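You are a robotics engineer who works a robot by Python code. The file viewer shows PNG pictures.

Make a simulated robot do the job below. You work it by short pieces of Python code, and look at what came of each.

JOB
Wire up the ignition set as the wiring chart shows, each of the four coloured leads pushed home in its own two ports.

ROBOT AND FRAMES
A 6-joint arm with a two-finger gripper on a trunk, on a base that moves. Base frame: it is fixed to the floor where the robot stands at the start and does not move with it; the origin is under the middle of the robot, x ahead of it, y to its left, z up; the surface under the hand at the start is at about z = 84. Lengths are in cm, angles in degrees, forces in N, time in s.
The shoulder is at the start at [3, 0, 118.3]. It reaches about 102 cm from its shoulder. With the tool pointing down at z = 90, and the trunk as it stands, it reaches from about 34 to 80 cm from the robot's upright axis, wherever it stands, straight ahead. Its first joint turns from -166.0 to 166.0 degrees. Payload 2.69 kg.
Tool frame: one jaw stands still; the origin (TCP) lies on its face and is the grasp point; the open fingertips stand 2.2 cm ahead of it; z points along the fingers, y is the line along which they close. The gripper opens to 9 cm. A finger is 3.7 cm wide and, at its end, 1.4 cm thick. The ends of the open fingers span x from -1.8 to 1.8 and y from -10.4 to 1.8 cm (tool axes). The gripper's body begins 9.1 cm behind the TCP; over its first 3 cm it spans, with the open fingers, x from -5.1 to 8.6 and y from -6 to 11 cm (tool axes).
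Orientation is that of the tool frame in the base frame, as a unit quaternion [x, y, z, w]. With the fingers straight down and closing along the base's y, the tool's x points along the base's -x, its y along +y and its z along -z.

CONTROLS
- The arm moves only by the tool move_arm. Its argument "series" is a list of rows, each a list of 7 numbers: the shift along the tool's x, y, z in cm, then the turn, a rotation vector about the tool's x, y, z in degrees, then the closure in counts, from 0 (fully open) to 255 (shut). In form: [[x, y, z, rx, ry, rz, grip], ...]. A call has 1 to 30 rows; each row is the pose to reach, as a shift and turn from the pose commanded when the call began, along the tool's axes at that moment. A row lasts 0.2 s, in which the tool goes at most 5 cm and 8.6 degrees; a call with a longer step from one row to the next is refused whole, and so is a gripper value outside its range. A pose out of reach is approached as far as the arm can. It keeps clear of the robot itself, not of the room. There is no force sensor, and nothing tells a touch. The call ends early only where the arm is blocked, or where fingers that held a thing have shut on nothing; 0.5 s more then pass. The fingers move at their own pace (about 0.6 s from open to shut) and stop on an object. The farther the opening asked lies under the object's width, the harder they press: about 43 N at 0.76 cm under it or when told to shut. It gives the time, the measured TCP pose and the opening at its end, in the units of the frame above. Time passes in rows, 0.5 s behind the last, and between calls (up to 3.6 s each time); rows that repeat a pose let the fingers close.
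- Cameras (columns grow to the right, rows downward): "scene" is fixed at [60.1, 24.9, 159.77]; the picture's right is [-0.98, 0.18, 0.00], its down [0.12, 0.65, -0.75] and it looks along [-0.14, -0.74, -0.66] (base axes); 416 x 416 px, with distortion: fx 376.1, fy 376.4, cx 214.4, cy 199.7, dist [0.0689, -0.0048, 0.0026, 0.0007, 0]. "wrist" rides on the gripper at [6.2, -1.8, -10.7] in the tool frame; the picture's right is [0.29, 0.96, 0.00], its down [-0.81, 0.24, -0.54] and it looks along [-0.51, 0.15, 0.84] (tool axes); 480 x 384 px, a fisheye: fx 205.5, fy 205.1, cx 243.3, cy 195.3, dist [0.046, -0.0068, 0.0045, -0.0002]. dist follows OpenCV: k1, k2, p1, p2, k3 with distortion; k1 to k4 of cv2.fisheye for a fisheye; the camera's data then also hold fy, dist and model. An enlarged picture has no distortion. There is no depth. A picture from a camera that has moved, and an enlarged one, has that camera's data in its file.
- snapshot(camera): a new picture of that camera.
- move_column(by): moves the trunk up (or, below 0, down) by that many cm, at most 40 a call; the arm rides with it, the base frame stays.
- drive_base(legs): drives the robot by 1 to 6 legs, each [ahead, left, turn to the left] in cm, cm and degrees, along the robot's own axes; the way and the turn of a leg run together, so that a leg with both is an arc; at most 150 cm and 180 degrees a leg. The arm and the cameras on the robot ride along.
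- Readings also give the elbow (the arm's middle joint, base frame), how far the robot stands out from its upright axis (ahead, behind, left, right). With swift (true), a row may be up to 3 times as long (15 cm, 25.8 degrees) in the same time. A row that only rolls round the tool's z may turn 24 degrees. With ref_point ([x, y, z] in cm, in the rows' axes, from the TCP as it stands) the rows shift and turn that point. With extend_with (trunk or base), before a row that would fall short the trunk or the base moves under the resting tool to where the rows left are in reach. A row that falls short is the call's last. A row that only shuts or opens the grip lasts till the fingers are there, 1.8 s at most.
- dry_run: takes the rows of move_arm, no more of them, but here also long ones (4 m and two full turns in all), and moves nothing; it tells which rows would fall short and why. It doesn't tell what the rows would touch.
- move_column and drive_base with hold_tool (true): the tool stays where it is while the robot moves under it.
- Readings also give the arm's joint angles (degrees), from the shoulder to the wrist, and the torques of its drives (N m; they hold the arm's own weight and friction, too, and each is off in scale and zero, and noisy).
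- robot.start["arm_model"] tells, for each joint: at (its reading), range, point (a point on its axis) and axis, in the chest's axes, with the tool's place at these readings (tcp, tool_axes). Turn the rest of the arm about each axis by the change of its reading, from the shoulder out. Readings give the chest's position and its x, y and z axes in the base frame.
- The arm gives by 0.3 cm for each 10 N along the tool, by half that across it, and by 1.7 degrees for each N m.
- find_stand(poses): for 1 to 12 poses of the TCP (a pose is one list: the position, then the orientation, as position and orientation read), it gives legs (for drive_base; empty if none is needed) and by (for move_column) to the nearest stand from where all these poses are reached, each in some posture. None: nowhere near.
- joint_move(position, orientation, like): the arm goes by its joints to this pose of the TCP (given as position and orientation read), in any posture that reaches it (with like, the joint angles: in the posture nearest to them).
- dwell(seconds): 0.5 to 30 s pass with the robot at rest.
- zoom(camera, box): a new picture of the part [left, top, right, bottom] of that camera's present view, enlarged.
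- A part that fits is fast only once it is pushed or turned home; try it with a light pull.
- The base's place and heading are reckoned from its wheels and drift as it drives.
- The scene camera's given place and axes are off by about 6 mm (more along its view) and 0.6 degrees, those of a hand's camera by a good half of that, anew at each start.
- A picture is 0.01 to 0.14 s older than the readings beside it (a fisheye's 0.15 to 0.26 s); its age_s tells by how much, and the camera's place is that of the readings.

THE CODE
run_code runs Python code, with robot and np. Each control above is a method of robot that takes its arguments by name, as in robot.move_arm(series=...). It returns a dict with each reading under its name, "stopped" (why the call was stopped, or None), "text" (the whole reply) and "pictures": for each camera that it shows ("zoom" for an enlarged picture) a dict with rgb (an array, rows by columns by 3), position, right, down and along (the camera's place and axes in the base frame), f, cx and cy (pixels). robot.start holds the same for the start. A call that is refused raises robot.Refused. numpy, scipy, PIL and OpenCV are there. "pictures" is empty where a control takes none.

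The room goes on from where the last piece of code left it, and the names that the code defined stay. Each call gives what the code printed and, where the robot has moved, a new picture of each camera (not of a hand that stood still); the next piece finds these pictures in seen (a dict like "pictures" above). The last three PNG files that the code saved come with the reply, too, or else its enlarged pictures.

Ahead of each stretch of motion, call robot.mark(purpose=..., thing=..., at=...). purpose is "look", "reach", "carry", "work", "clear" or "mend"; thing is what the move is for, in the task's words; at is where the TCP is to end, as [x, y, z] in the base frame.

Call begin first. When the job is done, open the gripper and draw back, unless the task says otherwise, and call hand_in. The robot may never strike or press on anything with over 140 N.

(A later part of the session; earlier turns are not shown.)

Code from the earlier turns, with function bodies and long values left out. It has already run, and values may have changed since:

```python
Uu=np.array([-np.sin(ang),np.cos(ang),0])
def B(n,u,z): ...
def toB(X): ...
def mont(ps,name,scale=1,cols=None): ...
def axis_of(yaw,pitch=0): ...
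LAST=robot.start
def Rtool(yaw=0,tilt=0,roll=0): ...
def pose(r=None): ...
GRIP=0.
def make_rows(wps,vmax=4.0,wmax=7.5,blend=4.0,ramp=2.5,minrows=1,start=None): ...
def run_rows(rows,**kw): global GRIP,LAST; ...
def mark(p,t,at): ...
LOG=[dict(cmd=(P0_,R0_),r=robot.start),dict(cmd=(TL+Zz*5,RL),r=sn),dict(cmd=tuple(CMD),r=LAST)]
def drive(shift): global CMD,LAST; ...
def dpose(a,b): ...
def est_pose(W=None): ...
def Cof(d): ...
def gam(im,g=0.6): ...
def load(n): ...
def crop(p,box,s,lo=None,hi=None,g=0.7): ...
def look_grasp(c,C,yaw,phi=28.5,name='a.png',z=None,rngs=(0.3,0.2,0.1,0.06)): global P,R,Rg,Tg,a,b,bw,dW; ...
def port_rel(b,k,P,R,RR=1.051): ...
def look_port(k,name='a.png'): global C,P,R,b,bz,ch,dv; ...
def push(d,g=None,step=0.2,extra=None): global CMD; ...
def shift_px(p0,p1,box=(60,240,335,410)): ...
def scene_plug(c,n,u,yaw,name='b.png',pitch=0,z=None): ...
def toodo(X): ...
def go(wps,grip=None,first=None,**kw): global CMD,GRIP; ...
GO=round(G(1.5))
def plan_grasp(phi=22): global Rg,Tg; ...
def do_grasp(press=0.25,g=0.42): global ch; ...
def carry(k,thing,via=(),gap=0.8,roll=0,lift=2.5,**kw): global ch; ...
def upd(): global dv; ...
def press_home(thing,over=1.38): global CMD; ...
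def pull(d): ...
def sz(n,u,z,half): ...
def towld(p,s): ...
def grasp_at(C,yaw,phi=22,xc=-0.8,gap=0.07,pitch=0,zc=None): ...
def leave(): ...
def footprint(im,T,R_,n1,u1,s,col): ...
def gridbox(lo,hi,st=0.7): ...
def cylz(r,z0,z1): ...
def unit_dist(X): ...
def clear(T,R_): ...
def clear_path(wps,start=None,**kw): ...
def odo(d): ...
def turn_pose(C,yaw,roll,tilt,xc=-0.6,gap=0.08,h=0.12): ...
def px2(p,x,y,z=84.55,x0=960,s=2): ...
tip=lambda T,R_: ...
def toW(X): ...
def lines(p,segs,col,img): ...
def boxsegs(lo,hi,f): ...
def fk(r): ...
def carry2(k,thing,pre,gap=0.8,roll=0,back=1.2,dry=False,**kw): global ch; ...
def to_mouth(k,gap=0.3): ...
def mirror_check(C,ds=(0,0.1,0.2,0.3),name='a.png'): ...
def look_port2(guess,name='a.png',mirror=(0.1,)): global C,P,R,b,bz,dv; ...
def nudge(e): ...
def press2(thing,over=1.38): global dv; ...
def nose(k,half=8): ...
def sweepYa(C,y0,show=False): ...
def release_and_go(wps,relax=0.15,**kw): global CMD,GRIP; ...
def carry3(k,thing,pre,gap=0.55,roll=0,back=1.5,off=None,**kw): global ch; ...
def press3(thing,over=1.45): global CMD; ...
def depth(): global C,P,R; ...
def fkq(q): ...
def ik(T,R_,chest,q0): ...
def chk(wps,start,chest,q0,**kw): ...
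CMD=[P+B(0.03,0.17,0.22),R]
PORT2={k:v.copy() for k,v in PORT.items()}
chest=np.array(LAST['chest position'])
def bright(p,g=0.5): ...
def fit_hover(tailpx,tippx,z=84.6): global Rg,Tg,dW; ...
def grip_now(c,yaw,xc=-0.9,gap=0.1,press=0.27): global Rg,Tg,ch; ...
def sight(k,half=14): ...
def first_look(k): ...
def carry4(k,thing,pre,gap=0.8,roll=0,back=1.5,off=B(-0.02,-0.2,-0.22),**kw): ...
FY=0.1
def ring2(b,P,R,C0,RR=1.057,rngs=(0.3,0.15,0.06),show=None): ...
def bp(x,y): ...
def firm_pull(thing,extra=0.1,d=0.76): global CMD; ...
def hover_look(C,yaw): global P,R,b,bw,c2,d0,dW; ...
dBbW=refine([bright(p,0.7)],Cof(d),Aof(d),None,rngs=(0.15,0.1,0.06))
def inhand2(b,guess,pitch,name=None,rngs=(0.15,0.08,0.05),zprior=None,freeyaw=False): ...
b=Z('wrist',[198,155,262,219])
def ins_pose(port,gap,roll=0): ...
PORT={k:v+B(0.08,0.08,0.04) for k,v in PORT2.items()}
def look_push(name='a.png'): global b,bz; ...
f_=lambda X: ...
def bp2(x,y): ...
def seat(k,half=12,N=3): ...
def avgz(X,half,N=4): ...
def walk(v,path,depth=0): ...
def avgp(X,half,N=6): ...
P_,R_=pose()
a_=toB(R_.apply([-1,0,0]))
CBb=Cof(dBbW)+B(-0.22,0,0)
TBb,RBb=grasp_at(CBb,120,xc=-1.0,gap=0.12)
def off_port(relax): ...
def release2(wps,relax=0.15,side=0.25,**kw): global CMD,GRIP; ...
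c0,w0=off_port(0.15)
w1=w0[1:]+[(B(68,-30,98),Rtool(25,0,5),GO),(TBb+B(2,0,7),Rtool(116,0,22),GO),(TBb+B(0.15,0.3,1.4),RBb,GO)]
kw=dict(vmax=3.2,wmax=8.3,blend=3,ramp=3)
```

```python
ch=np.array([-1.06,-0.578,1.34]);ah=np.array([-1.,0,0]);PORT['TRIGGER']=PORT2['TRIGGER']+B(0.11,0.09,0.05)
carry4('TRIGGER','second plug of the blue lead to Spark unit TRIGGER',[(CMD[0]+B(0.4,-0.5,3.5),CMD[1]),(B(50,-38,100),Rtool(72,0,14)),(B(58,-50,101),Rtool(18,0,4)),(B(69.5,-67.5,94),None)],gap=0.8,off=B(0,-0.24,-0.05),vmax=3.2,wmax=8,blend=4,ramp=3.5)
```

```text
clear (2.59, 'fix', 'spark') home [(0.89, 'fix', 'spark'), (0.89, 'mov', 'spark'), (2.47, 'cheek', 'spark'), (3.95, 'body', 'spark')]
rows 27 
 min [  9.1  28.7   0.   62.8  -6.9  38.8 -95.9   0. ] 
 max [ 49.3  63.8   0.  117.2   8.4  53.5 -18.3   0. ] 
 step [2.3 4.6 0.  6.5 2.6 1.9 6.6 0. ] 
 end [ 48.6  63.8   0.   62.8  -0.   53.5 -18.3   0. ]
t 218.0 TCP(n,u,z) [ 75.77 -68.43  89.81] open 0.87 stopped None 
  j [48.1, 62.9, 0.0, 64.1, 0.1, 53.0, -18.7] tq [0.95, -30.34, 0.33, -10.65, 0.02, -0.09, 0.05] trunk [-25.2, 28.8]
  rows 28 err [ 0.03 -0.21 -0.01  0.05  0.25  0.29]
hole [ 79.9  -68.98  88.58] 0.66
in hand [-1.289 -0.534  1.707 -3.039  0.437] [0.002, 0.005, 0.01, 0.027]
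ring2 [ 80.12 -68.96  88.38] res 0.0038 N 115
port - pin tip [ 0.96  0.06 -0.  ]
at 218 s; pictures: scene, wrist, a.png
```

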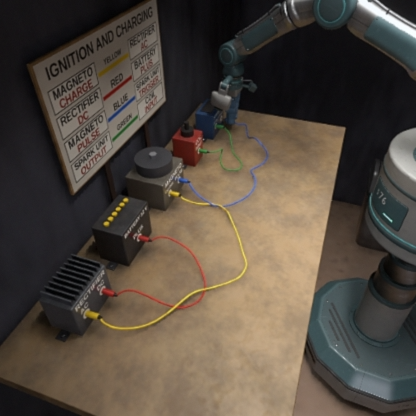

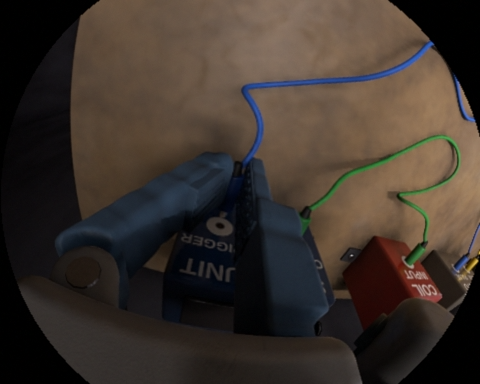

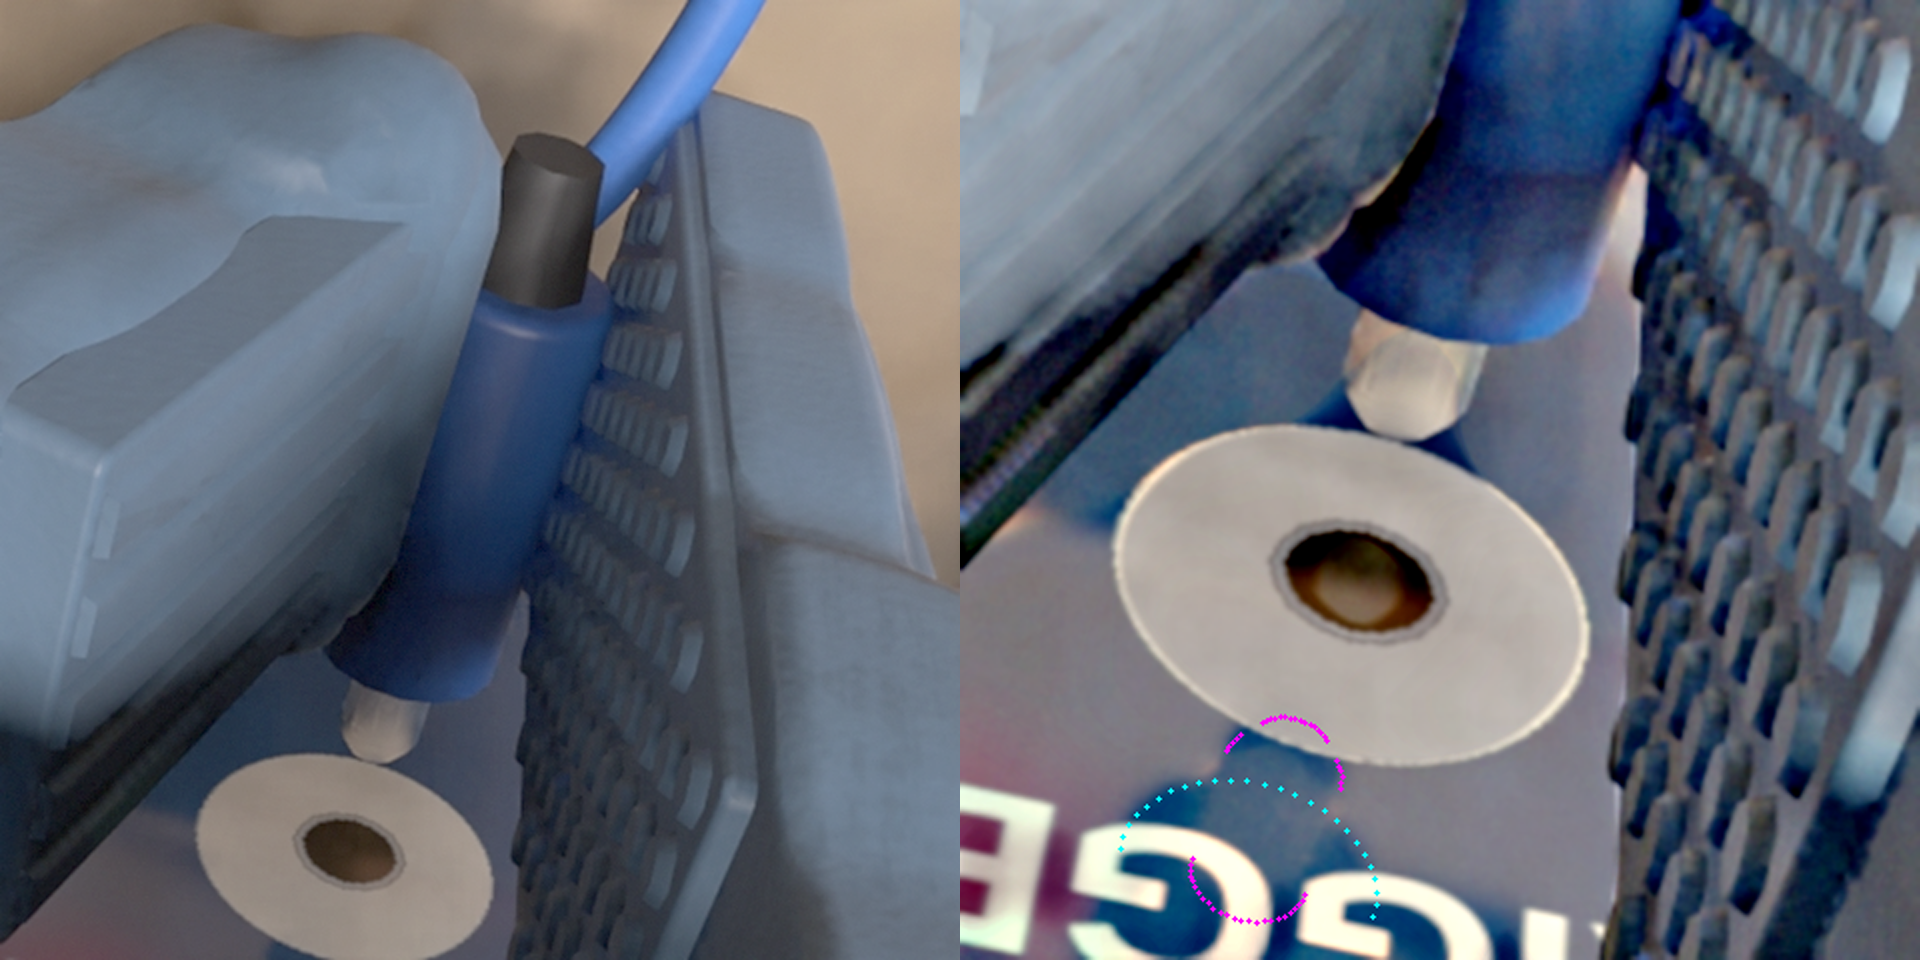

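```python
ch=np.array([-1.08,-0.576,1.37]);nudge(B(0.68,0.04,0.03))
```

```text
t 218.9 TCP(n,u,z) [ 76.32 -68.5   89.75] open 0.87 stopped None 
  j [48.0, 63.7, 0.0, 62.3, 0.1, 53.8, -18.5] tq [0.52, -30.01, -0.06, -11.54, 0.02, 0.01, -0.07] trunk [-25.2, 28.8]
  rows 4 err [-0.1  -0.32 -0.1   0.03 -0.11  0.29]
in hand [-1.169 -0.554  1.525 -1.539  0.314] [0.003, 0.013, 0.003, 0.017]
ring2 [ 79.96 -69.    88.29] res 0.0039 N 76
port - pin tip [ 0.24  0.02 -0.01]
at 219 s; pictures: scene, wrist, a.png
```

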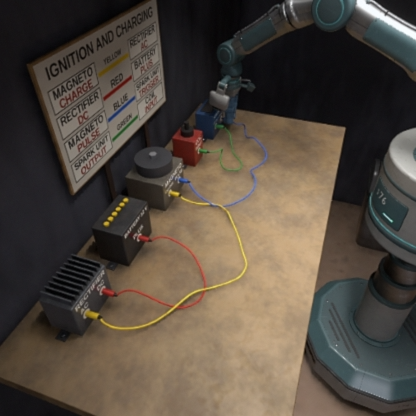

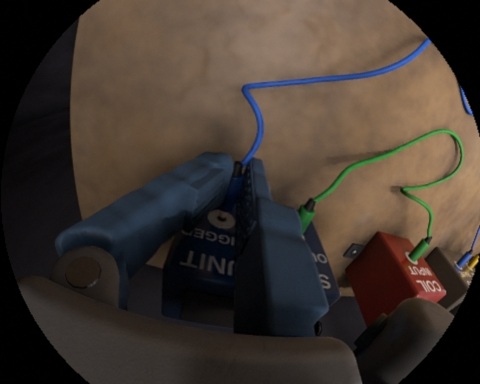

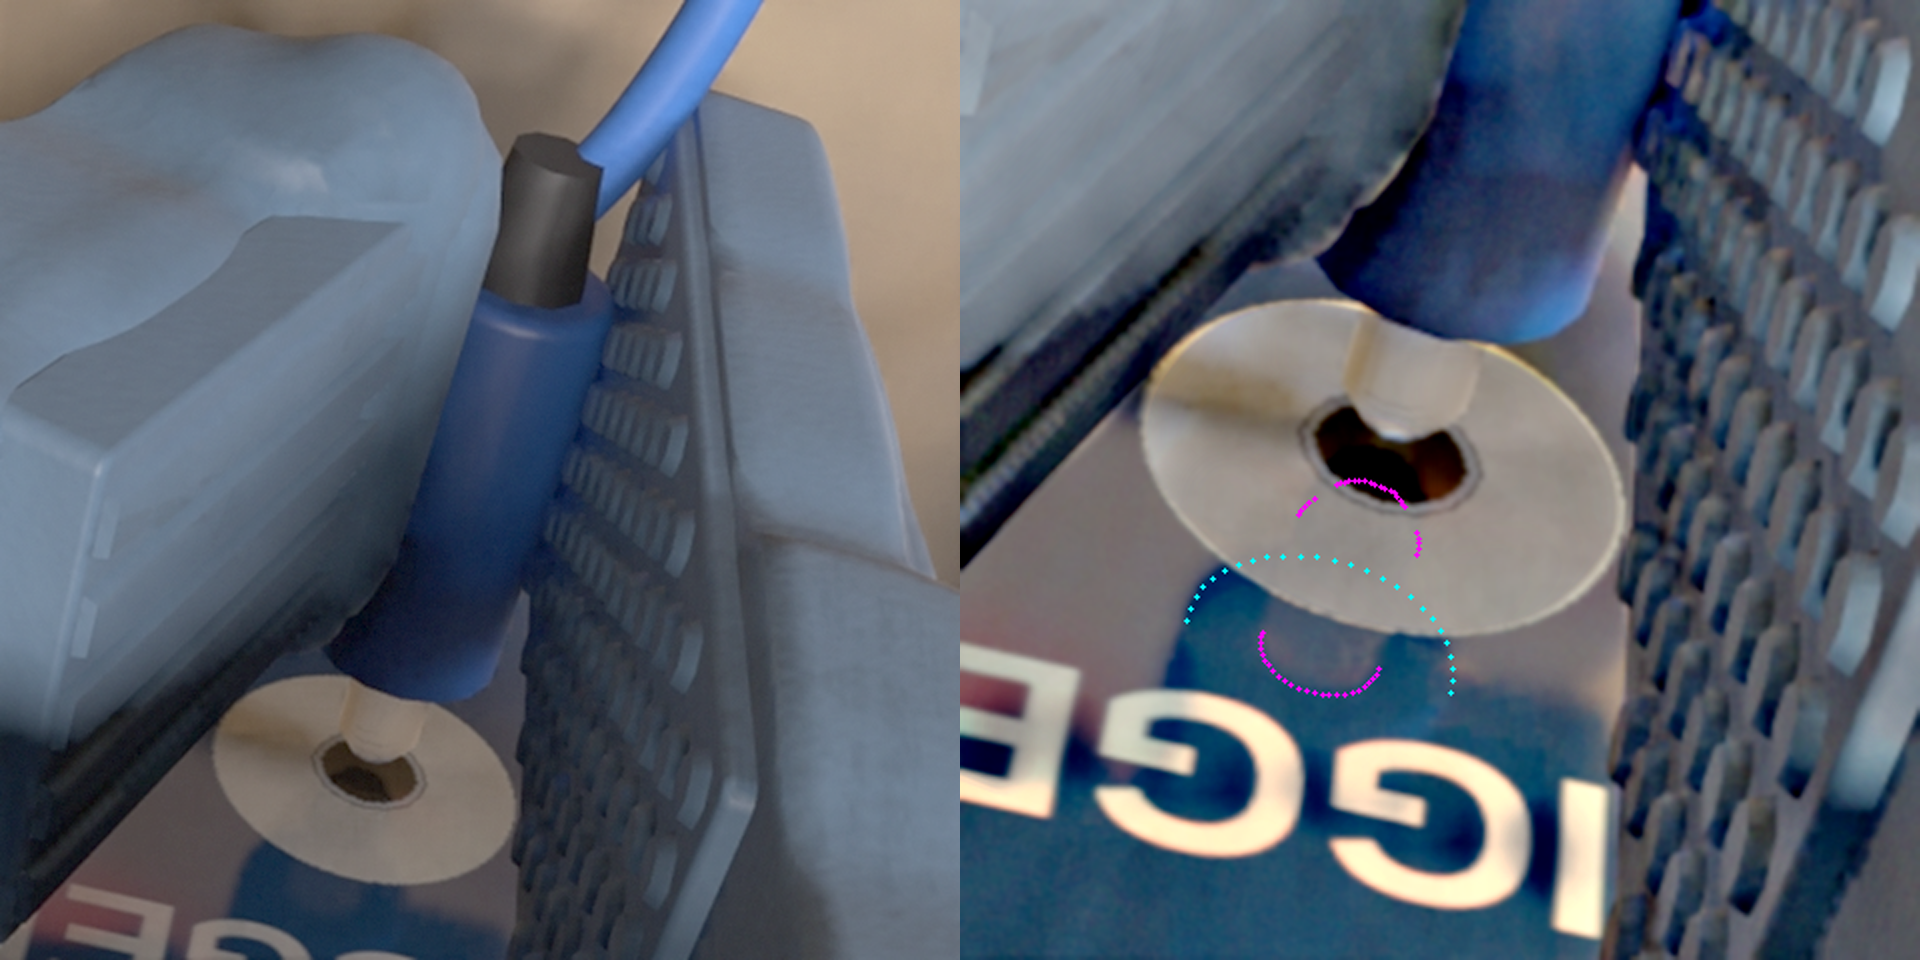

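```python
dv=B(0.23,0.02,0.0);press3('press the blue plug home in Spark unit TRIGGER',over=1.52)
```

```text
t 221.1 TCP(n,u,z) [ 77.41 -68.54  89.67] open 0.87 stopped None 
  j [47.7, 66.7, 0.0, 56.3, 0.1, 57.6, -18.0] tq [-2.51, -31.18, 0.17, -17.22, 0.71, -5.18, -0.03] trunk [-25.2, 28.8]
ring2 [ 79.95 -69.    88.2 ] res 0.0011 N 18
port - pin tip [-0.84  0.02 -0.13]
at 221 s; pictures: scene, wrist, a.png
```

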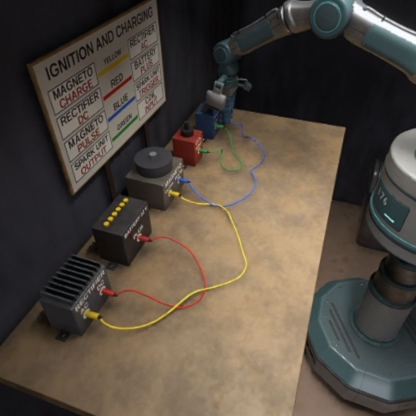

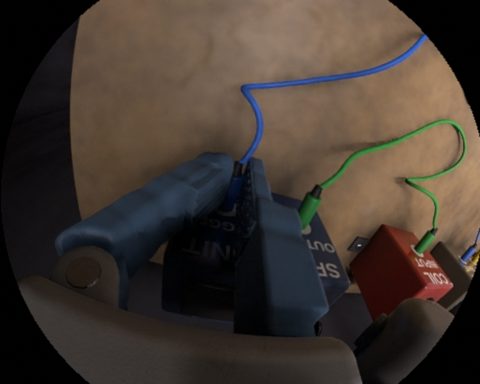

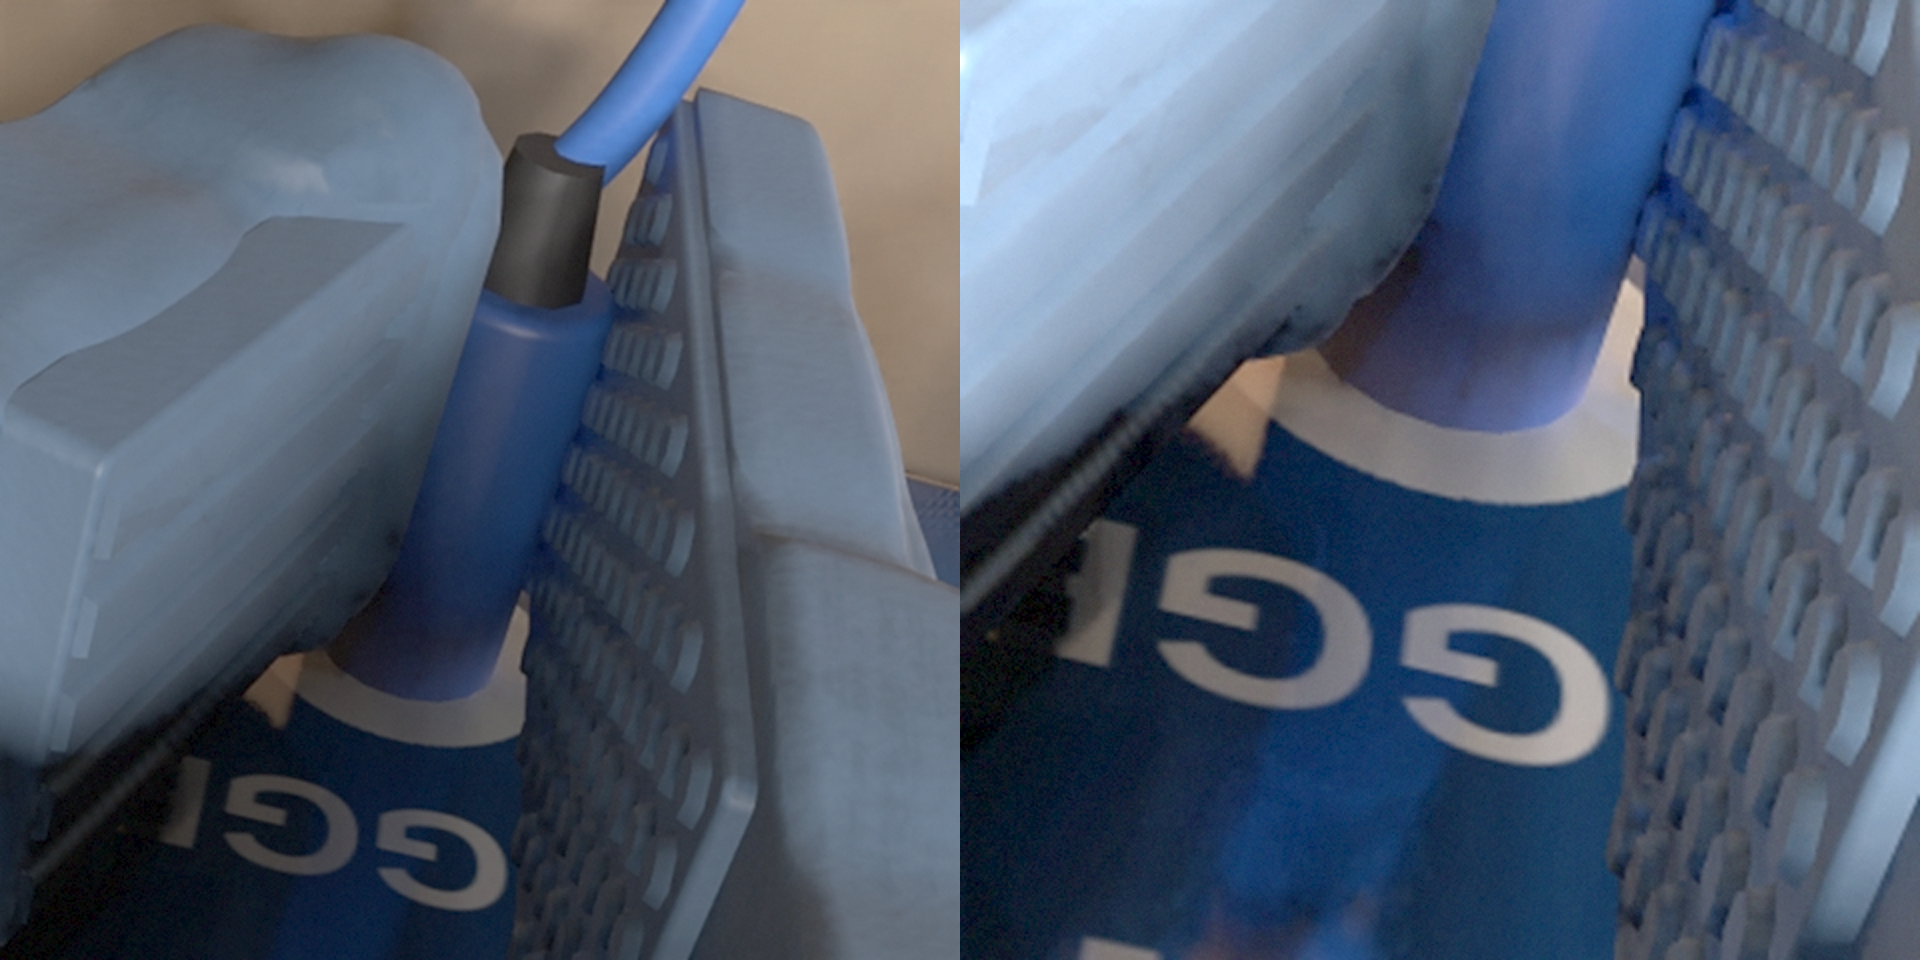

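```python
firm_pull('light pull on the blue plug in Spark unit TRIGGER',extra=0,d=1.1)
mont([seat(k,half=14) for k in ('AC','DC','PLUS','CHARGE')],'b.png',1.15);mont([seat(k) for k in ('PULSE','INPUT','OUTPUT')],'c.png',1.15)
```

```text
t 222.1 TCP(n,u,z) [ 77.39 -68.53  89.63] open 0.82 stopped None 
  j [47.8, 64.9, 0.0, 59.6, 0.2, 55.0, -18.3] tq [2.58, -28.65, -0.41, -8.43, -0.1, 1.13, -0.02] trunk [-25.2, 28.8]
(np.int64(-3), np.int64(3), 0.99, 'cm in', np.float64(-0.03))
AC gap 0.053 dz 0.026 pitch -3.33 res 0.0037
DC gap 0.119 dz -0.016 pitch 1.97 res 0.0030
PLUS gap -0.002 dz 0.001 pitch 0.44 res 0.0048
CHARGE gap 0.021 dz 0.003 pitch 1.07 res 0.0061
PULSE gap 0.012 dz 0.012 pitch 0.05 res 0.0032
INPUT gap 0.030 dz 0.020 pitch -1.37 res 0.0037
OUTPUT gap 0.055 dz 0.031 pitch -0.35 res 0.0064
at 222 s; pictures: scene, wrist, a.png, b.png, c.png
```

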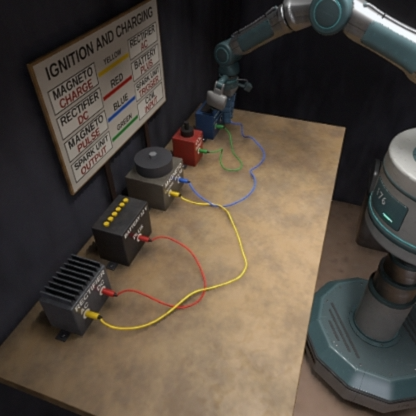

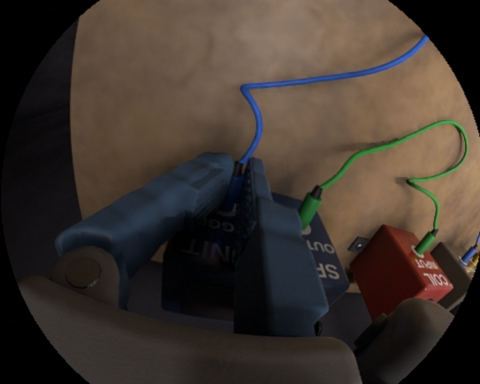

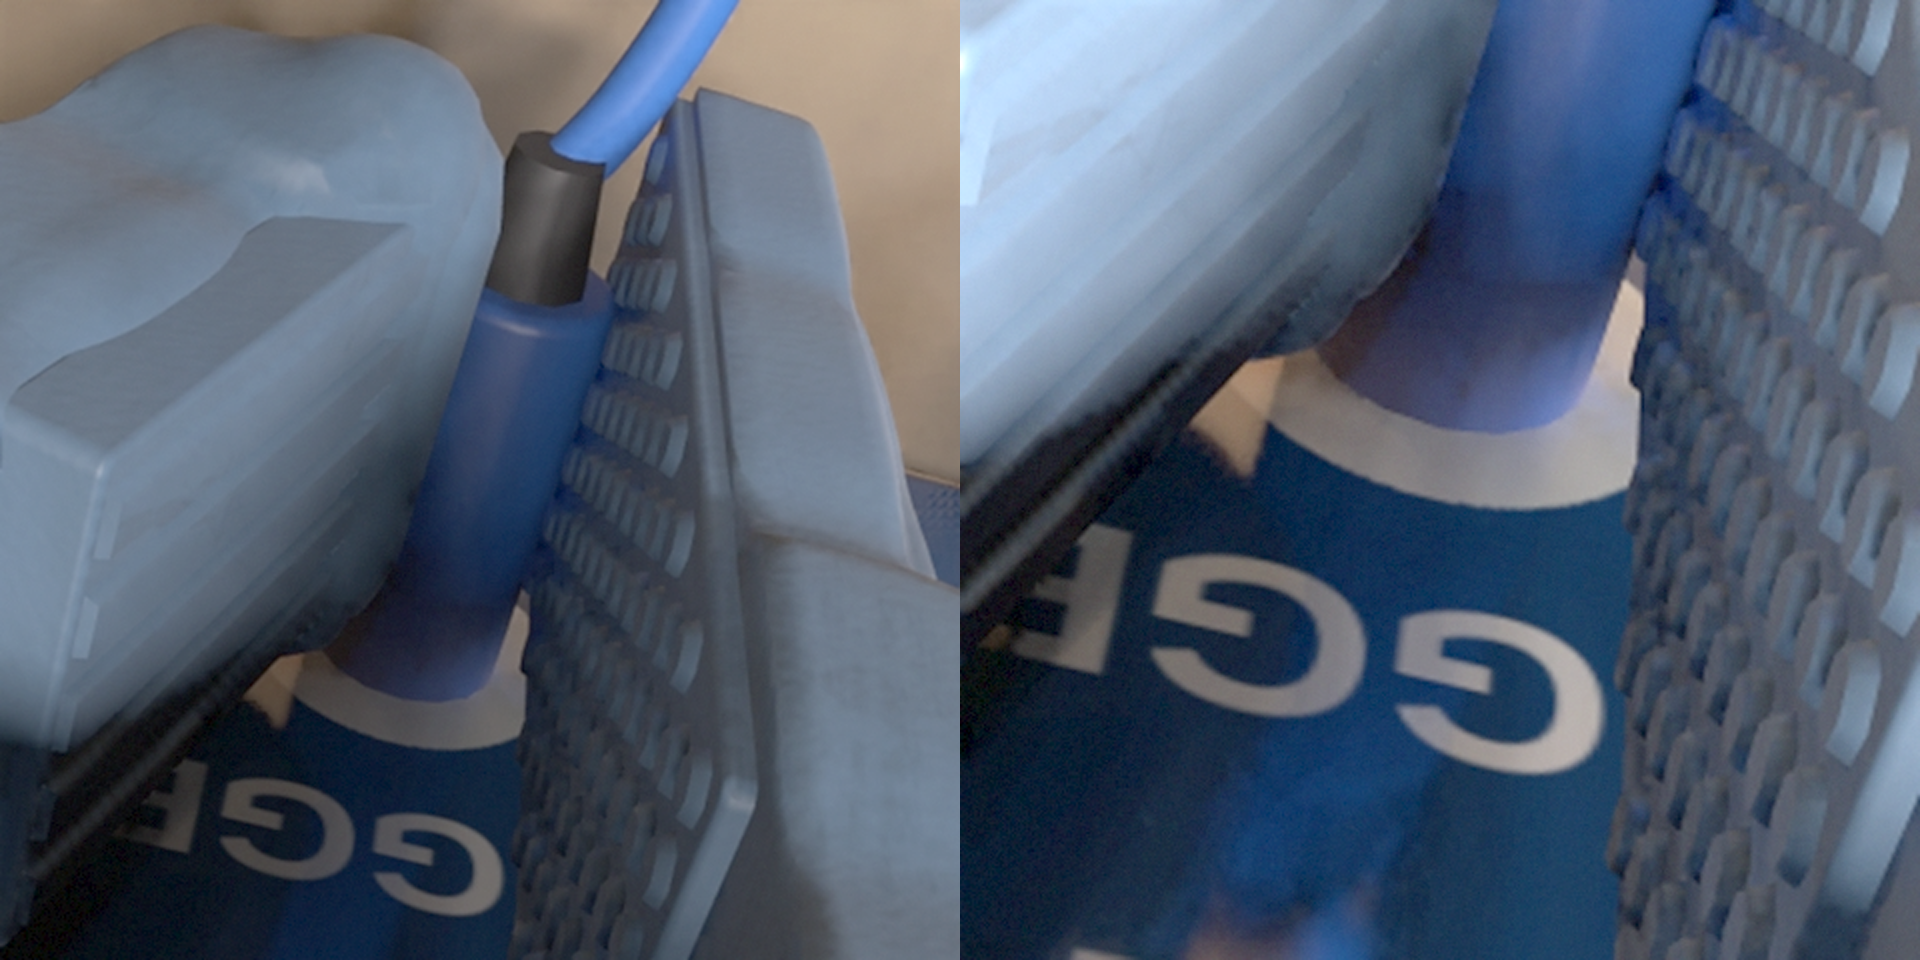

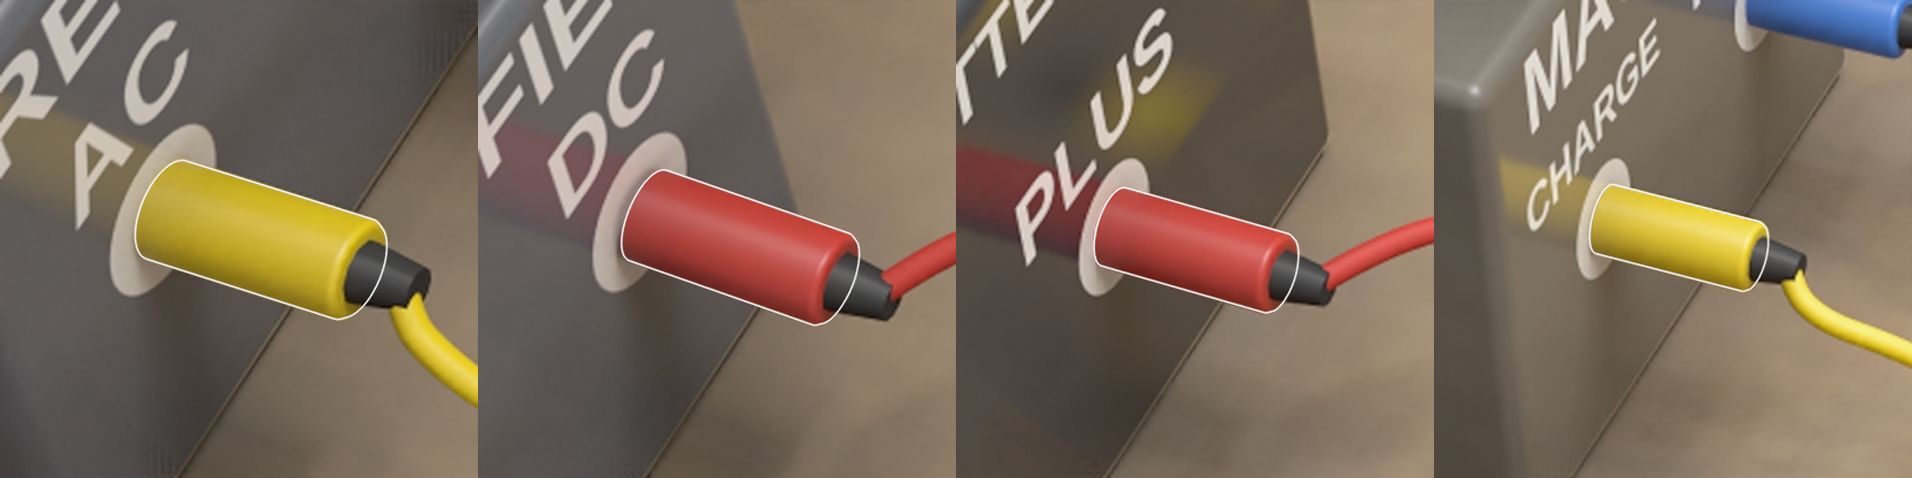

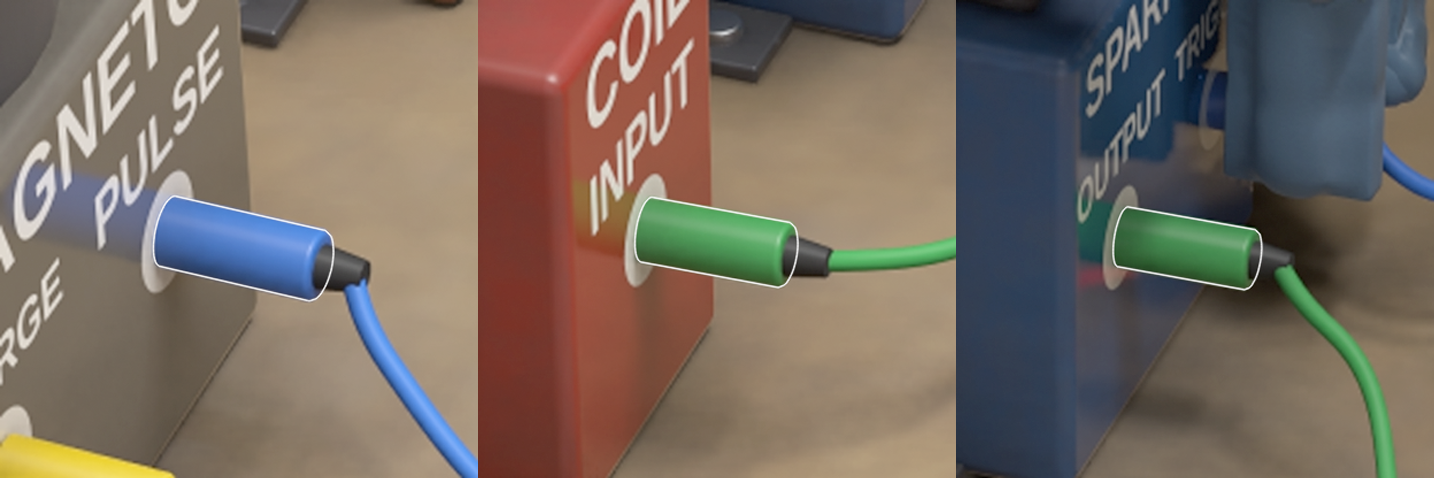

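```python
import inspect
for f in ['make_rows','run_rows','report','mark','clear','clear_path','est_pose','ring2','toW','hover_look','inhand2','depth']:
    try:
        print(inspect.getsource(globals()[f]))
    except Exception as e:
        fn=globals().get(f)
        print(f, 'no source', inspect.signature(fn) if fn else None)
print(LAST['text'])
s=robot.snapshot(camera='scene')['pictures']['scene'];w=robot.snapshot(camera='wrist')['pictures']['wrist']
from PIL import Image
Image.fromarray(s['rgb']).resize((832,832)).save('a.png');Image.fromarray(w['rgb']).resize((960,768)).save('b.png')
```

```text
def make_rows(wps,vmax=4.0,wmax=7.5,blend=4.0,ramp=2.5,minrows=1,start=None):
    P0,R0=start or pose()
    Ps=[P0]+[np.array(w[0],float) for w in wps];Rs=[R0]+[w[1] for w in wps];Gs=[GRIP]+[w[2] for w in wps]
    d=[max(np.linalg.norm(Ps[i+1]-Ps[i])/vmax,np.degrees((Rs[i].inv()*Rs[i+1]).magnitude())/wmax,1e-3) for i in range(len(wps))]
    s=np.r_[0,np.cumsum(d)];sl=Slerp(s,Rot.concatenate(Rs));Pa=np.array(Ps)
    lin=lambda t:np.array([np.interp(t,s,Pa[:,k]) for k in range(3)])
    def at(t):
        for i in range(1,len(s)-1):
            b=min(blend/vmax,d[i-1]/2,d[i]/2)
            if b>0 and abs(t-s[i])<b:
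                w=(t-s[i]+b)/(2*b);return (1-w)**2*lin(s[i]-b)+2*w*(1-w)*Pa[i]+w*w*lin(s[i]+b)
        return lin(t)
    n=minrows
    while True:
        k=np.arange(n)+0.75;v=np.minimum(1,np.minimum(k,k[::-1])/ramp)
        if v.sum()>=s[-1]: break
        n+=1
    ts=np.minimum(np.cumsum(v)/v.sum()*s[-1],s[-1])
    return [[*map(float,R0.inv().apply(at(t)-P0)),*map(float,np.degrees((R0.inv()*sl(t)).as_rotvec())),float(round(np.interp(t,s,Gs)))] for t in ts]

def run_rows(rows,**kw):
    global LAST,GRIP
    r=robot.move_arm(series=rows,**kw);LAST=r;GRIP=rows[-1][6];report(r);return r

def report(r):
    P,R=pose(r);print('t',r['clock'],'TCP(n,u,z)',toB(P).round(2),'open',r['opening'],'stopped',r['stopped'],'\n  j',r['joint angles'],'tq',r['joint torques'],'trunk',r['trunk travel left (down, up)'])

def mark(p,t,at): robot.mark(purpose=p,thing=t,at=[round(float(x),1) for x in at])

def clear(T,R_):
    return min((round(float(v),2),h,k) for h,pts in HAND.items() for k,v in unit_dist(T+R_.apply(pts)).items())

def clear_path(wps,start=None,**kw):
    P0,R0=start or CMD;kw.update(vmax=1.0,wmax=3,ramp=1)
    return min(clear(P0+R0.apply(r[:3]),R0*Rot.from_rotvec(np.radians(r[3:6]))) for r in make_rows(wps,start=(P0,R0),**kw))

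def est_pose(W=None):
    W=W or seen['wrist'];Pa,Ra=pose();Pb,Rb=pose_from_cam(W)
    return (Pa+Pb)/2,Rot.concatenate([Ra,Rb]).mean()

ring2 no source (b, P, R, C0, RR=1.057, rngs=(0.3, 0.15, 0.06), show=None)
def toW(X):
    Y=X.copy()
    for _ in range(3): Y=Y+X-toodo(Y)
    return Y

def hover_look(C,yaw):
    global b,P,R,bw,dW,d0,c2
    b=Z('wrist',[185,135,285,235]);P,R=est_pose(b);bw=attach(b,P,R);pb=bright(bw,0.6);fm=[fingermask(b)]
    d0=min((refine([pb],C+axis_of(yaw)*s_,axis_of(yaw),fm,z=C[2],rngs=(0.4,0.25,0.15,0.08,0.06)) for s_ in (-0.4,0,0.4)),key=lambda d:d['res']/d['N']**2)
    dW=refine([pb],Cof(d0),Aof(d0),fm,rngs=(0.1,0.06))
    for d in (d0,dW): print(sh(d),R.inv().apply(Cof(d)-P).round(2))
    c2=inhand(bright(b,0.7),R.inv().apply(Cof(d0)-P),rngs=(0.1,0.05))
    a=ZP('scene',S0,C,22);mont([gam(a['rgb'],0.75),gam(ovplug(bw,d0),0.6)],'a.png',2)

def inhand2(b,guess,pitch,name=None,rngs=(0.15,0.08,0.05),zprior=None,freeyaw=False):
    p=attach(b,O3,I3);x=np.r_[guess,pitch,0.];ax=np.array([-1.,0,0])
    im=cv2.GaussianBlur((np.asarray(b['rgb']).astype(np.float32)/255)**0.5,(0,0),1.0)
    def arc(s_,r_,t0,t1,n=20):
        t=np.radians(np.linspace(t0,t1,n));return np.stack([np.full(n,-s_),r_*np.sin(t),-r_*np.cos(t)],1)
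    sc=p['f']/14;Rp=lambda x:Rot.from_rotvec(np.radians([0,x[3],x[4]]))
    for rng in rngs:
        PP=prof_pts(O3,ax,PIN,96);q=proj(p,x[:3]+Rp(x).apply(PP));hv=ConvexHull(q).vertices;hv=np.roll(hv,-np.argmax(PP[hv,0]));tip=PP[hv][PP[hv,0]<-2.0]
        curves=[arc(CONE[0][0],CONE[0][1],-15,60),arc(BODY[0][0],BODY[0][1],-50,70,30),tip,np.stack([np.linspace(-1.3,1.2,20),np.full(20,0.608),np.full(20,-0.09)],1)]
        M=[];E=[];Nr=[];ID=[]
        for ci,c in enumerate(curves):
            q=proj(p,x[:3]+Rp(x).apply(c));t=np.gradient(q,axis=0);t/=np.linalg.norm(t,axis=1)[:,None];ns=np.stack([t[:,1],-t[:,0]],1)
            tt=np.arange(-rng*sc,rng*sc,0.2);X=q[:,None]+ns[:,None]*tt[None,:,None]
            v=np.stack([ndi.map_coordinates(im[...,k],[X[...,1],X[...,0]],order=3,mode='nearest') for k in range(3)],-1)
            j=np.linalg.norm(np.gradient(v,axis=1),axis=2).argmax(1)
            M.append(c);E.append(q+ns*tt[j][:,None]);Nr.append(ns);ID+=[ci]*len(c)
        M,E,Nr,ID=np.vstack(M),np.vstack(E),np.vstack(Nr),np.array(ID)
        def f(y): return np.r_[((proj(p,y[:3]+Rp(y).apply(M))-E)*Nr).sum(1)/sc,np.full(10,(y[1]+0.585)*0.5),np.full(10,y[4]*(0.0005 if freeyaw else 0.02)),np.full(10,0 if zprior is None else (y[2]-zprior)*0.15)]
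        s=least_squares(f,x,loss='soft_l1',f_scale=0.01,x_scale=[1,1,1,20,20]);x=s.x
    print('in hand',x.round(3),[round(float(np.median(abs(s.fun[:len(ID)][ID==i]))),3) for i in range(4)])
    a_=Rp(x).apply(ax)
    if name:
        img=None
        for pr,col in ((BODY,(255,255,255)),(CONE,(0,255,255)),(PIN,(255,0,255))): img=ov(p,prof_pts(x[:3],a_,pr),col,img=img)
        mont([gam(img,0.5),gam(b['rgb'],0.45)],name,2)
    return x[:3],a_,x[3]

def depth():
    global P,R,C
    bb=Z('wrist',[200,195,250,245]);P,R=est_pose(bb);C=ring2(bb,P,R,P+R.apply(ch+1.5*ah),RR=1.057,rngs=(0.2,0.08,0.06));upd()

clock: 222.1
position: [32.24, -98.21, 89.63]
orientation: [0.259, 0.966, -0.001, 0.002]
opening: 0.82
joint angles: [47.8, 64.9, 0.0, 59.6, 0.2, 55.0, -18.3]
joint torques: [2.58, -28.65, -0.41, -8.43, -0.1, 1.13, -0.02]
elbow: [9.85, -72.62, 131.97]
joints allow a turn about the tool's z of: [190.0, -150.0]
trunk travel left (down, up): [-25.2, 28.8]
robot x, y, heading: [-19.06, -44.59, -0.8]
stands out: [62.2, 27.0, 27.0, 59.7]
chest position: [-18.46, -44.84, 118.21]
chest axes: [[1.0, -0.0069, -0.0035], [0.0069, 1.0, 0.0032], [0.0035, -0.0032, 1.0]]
at 222 s; pictures: a.png, b.png
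```

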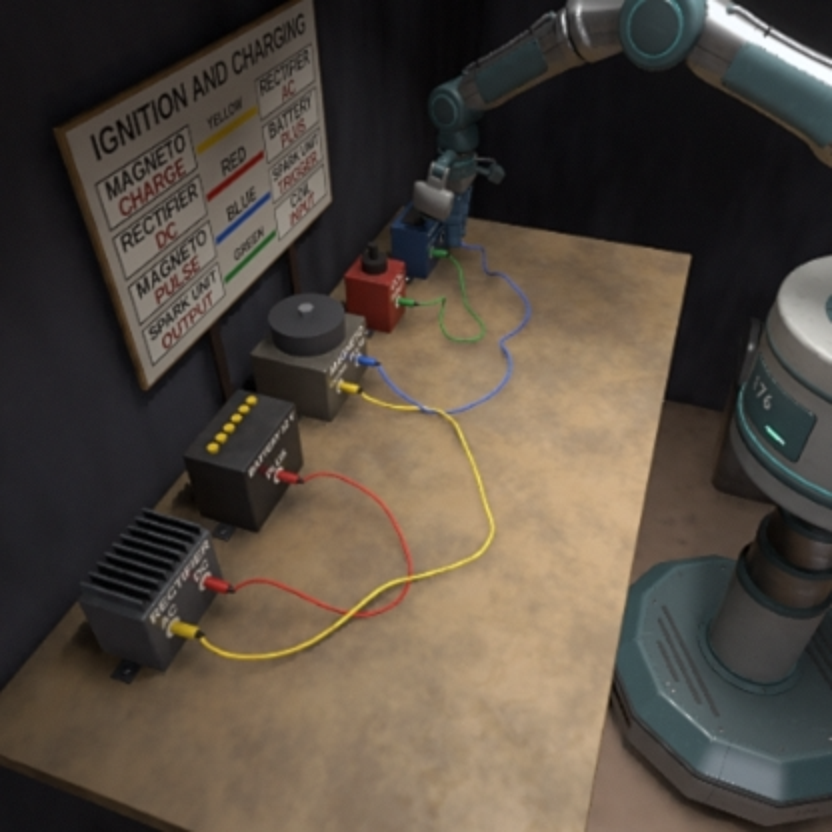

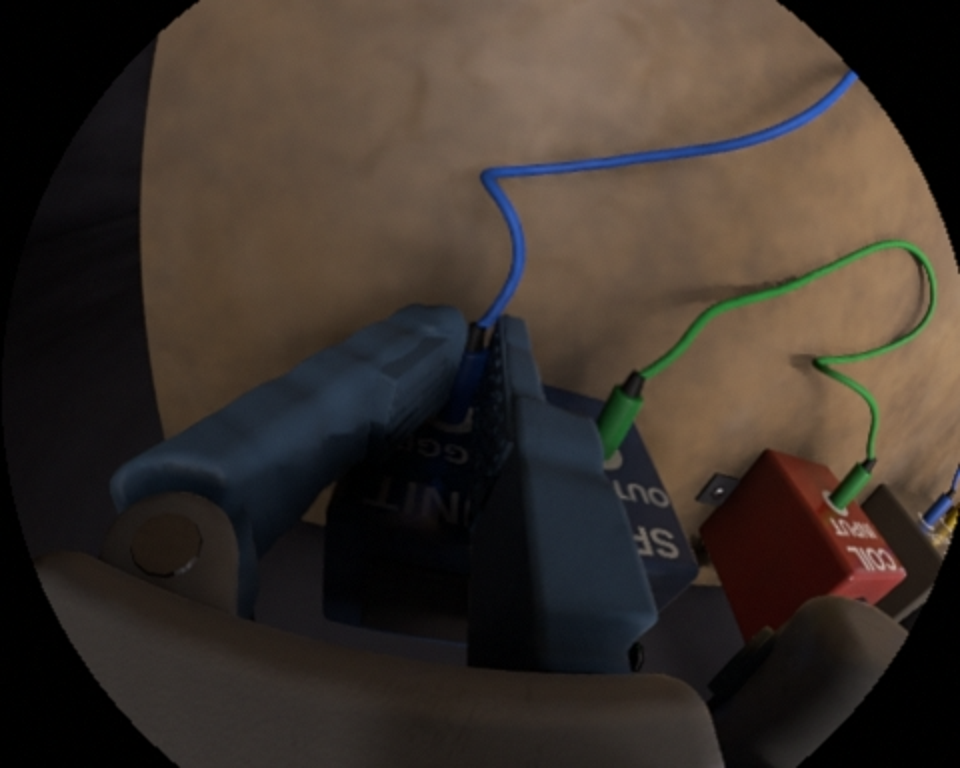

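```python
c0,w0=off_port(0.22)
wps=w0[1:]+[(B(73.5,-65.5,99.5),c0[1],GO)]
print(clear_path(wps,start=c0))
chk(wps,c0,chest,LAST['joint angles'],vmax=3.2,wmax=8.3,blend=3,ramp=3)
mark('clear','blue lead plug in spark unit TRIGGER',wps[-1][0])
release2(wps,relax=0.22,vmax=3.2,wmax=8.3,blend=3,ramp=3)
ims=[seat(k) for k in ['TRIGGER','OUTPUT','DC','AC']]
mont(ims,'a.png',2)
```

```text
(1.04, 'fix', 'spark')
rows 6 
 min [ 47.   51.4   0.   58.   -0.   56.7 -17.9   0. ] 
 max [ 48.1  65.4   0.   72.   -0.   57.2 -16.7   0. ] 
 step [0.5 4.2 0.  4.5 0.2 1.8 0.6 0. ] 
 end [ 47.   51.4   0.   72.   -0.   56.7 -16.7   0. ]
t 224.7 TCP(n,u,z) [ 73.48 -65.83  99.41] open 1.51 stopped None 
  j [46.6, 50.3, 0.0, 73.6, 0.1, 55.6, -17.2] tq [0.43, -27.53, -0.03, -10.86, 0.18, -0.04, -0.03] trunk [-25.2, 28.8]
  rows 10 err [-0.02 -0.33 -0.09 -0.02 -0.36  0.29]
TRIGGER gap 0.015 dz -0.001 pitch 0.36 res 0.0050
OUTPUT gap 0.049 dz 0.025 pitch -1.02 res 0.0057
DC gap 0.116 dz -0.020 pitch 1.90 res 0.0020
AC gap 0.056 dz 0.030 pitch -3.21 res 0.0036
at 225 s; pictures: scene, wrist
```

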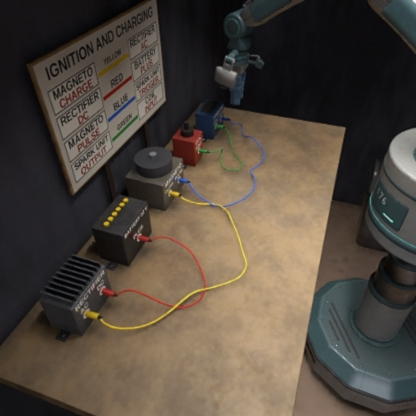

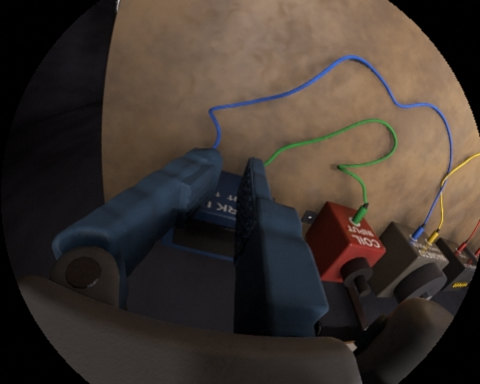

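```python
ks=['AC','DC','PLUS','CHARGE','PULSE','INPUT','OUTPUT','TRIGGER']
ims=[gam(nose(k)['rgb'],0.7) for k in ks]
mont(ims[:4],'n1.png',2);mont(ims[4:],'n2.png',2)
```

```text
at 225 s; pictures: none, as the robot has not moved
```

```python
import os;print(os.getcwd(),[ (f,os.path.getmtime(f)) for f in os.listdir('.') if f.endswith('.png')][-12:])
print(Image)
```

```text
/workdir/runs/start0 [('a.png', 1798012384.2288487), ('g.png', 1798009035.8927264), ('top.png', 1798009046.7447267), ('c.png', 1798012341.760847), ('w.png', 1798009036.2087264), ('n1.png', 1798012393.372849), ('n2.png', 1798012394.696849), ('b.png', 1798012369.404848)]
at 225 s; pictures: none, as the robot has not moved
```

```python
mont(ims[:4],'a.png',1,2);mont(ims[4:],'b.png',1,2)
```

```text
at 225 s; pictures: a.png, b.png
```

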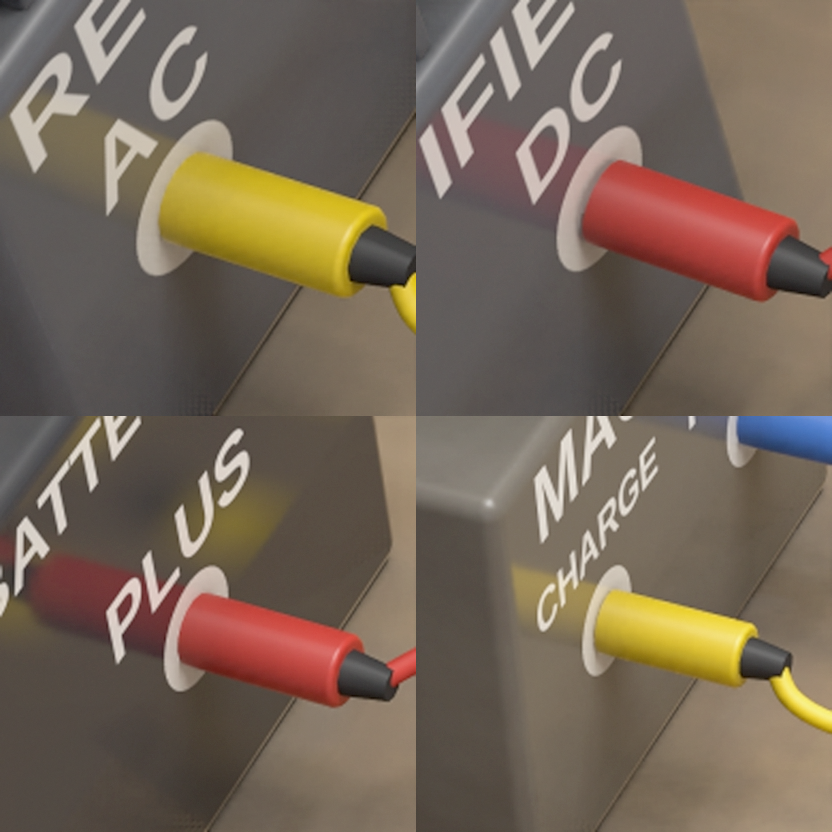

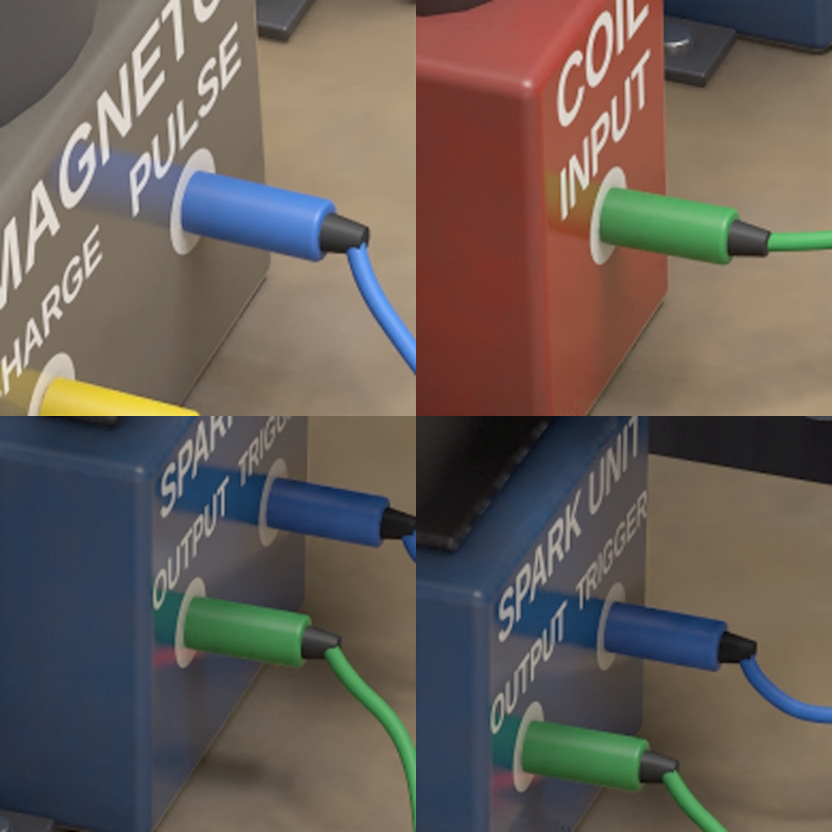

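```python
print(min(clear(CMD[0]+B(0,s_,0),CMD[1]) for s_ in np.arange(0,42,1.)))
mark('mend','red lead plug in rectifier DC',CMD[0]+B(-0.4,41.2,0))
r=drive(B(-0.4,41.2,0))
chest=np.array(LAST['chest position']);P,R=pose(r);print(toB(P),toB(CMD[0]))
```

```text
(5.38, 'mov', 'fly')
t 227.6 TCP(n,u,z) [ 73.79 -25.29  99.37] open 1.51 stopped None 
  j [46.6, 50.4, 0.0, 73.5, 0.1, 55.7, -17.2] tq [1.49, -28.15, 0.01, -10.77, 0.07, -0.1, 0.0] trunk [-25.2, 28.8]
  base [ 6.38 -7.1   0.  ] -0.5 err [-0.16 -1.14 -0.13] [-0.02 -0.36 -0.12]
[ 73.78740477 -25.28645879  99.37      ] [ 73.95198283 -24.1425318   99.5       ]
at 228 s; pictures: scene, wrist
```

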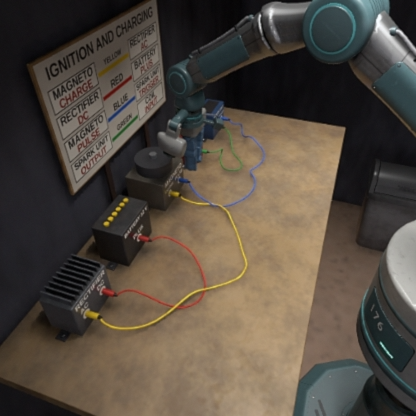

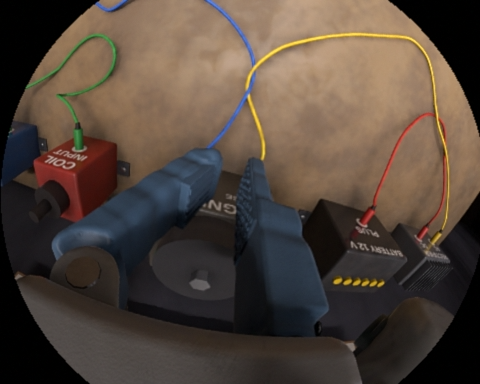

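```python
PORT3=dict(PORT);PORT={k:v.copy() for k,v in PORT2.items()};FY=-0.1
P,R=est_pose(seen['wrist']);CMD=[P+B(0.02,0.25,0.15),R]
print(toB(P),toB(np.degrees((R*Rtool(FY).inv()).as_rotvec())))
for k in ['PLUS','INPUT']:
    try:
        C_,Pp,zc=sight(k);print(k,toB(C_))
    except Exception as e: print(k,e)
Rg=Rtool(FY)
T=PORT['DC']+B(-2.7,0.585+0.3+0.2,0.8+0.2)
wps=[(B(75,4,98.5),Rg,GO),(T+B(-0.3,0,4.0),Rg,GO)]
print(clear_path(wps),clear(T,Rg),clear(T+B(0.2,-0.5,-0.2),Rg))
chk(wps+[(T,Rg,GO),(T+B(0.6,6,0),Rg,GO)],CMD,chest,LAST['joint angles'],vmax=3.5,blend=4,ramp=3)
```

```text
[ 73.86020505 -25.31806188  99.34080072] [-0.03635749 -0.33327679  0.35145437]
PLUS on plane [79.98 -6.03 90.06] was [79.98 -4.11 88.38] 1.11
ring2 [78.89 -8.05 91.85] res 0.0237 N 84
PLUS [78.89054987 -8.04974211 91.84908128]
INPUT on plane [nan nan nan] was [ 79.85 -46.12  88.38] nan
INPUT arange: cannot compute length
(1.13, 'mov', 'rect') (0.83, 'fix', 'rect') (0.63, 'fix', 'rect')
rows 17 
 min [  9.7  48.7   0.   51.9   0.   52.8 -16.1   0. ] 
 max [46.1 69.2  0.  78.5  0.1 59.  20.7  0. ] 
 step [3.1 3.5 0.  4.1 0.1 1.8 3.1 0. ] 
 end [ 9.7 69.2  0.  51.9  0.1 59.  20.7  0. ]
at 228 s; pictures: 768_zoom.png, 770_zoom.png
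```

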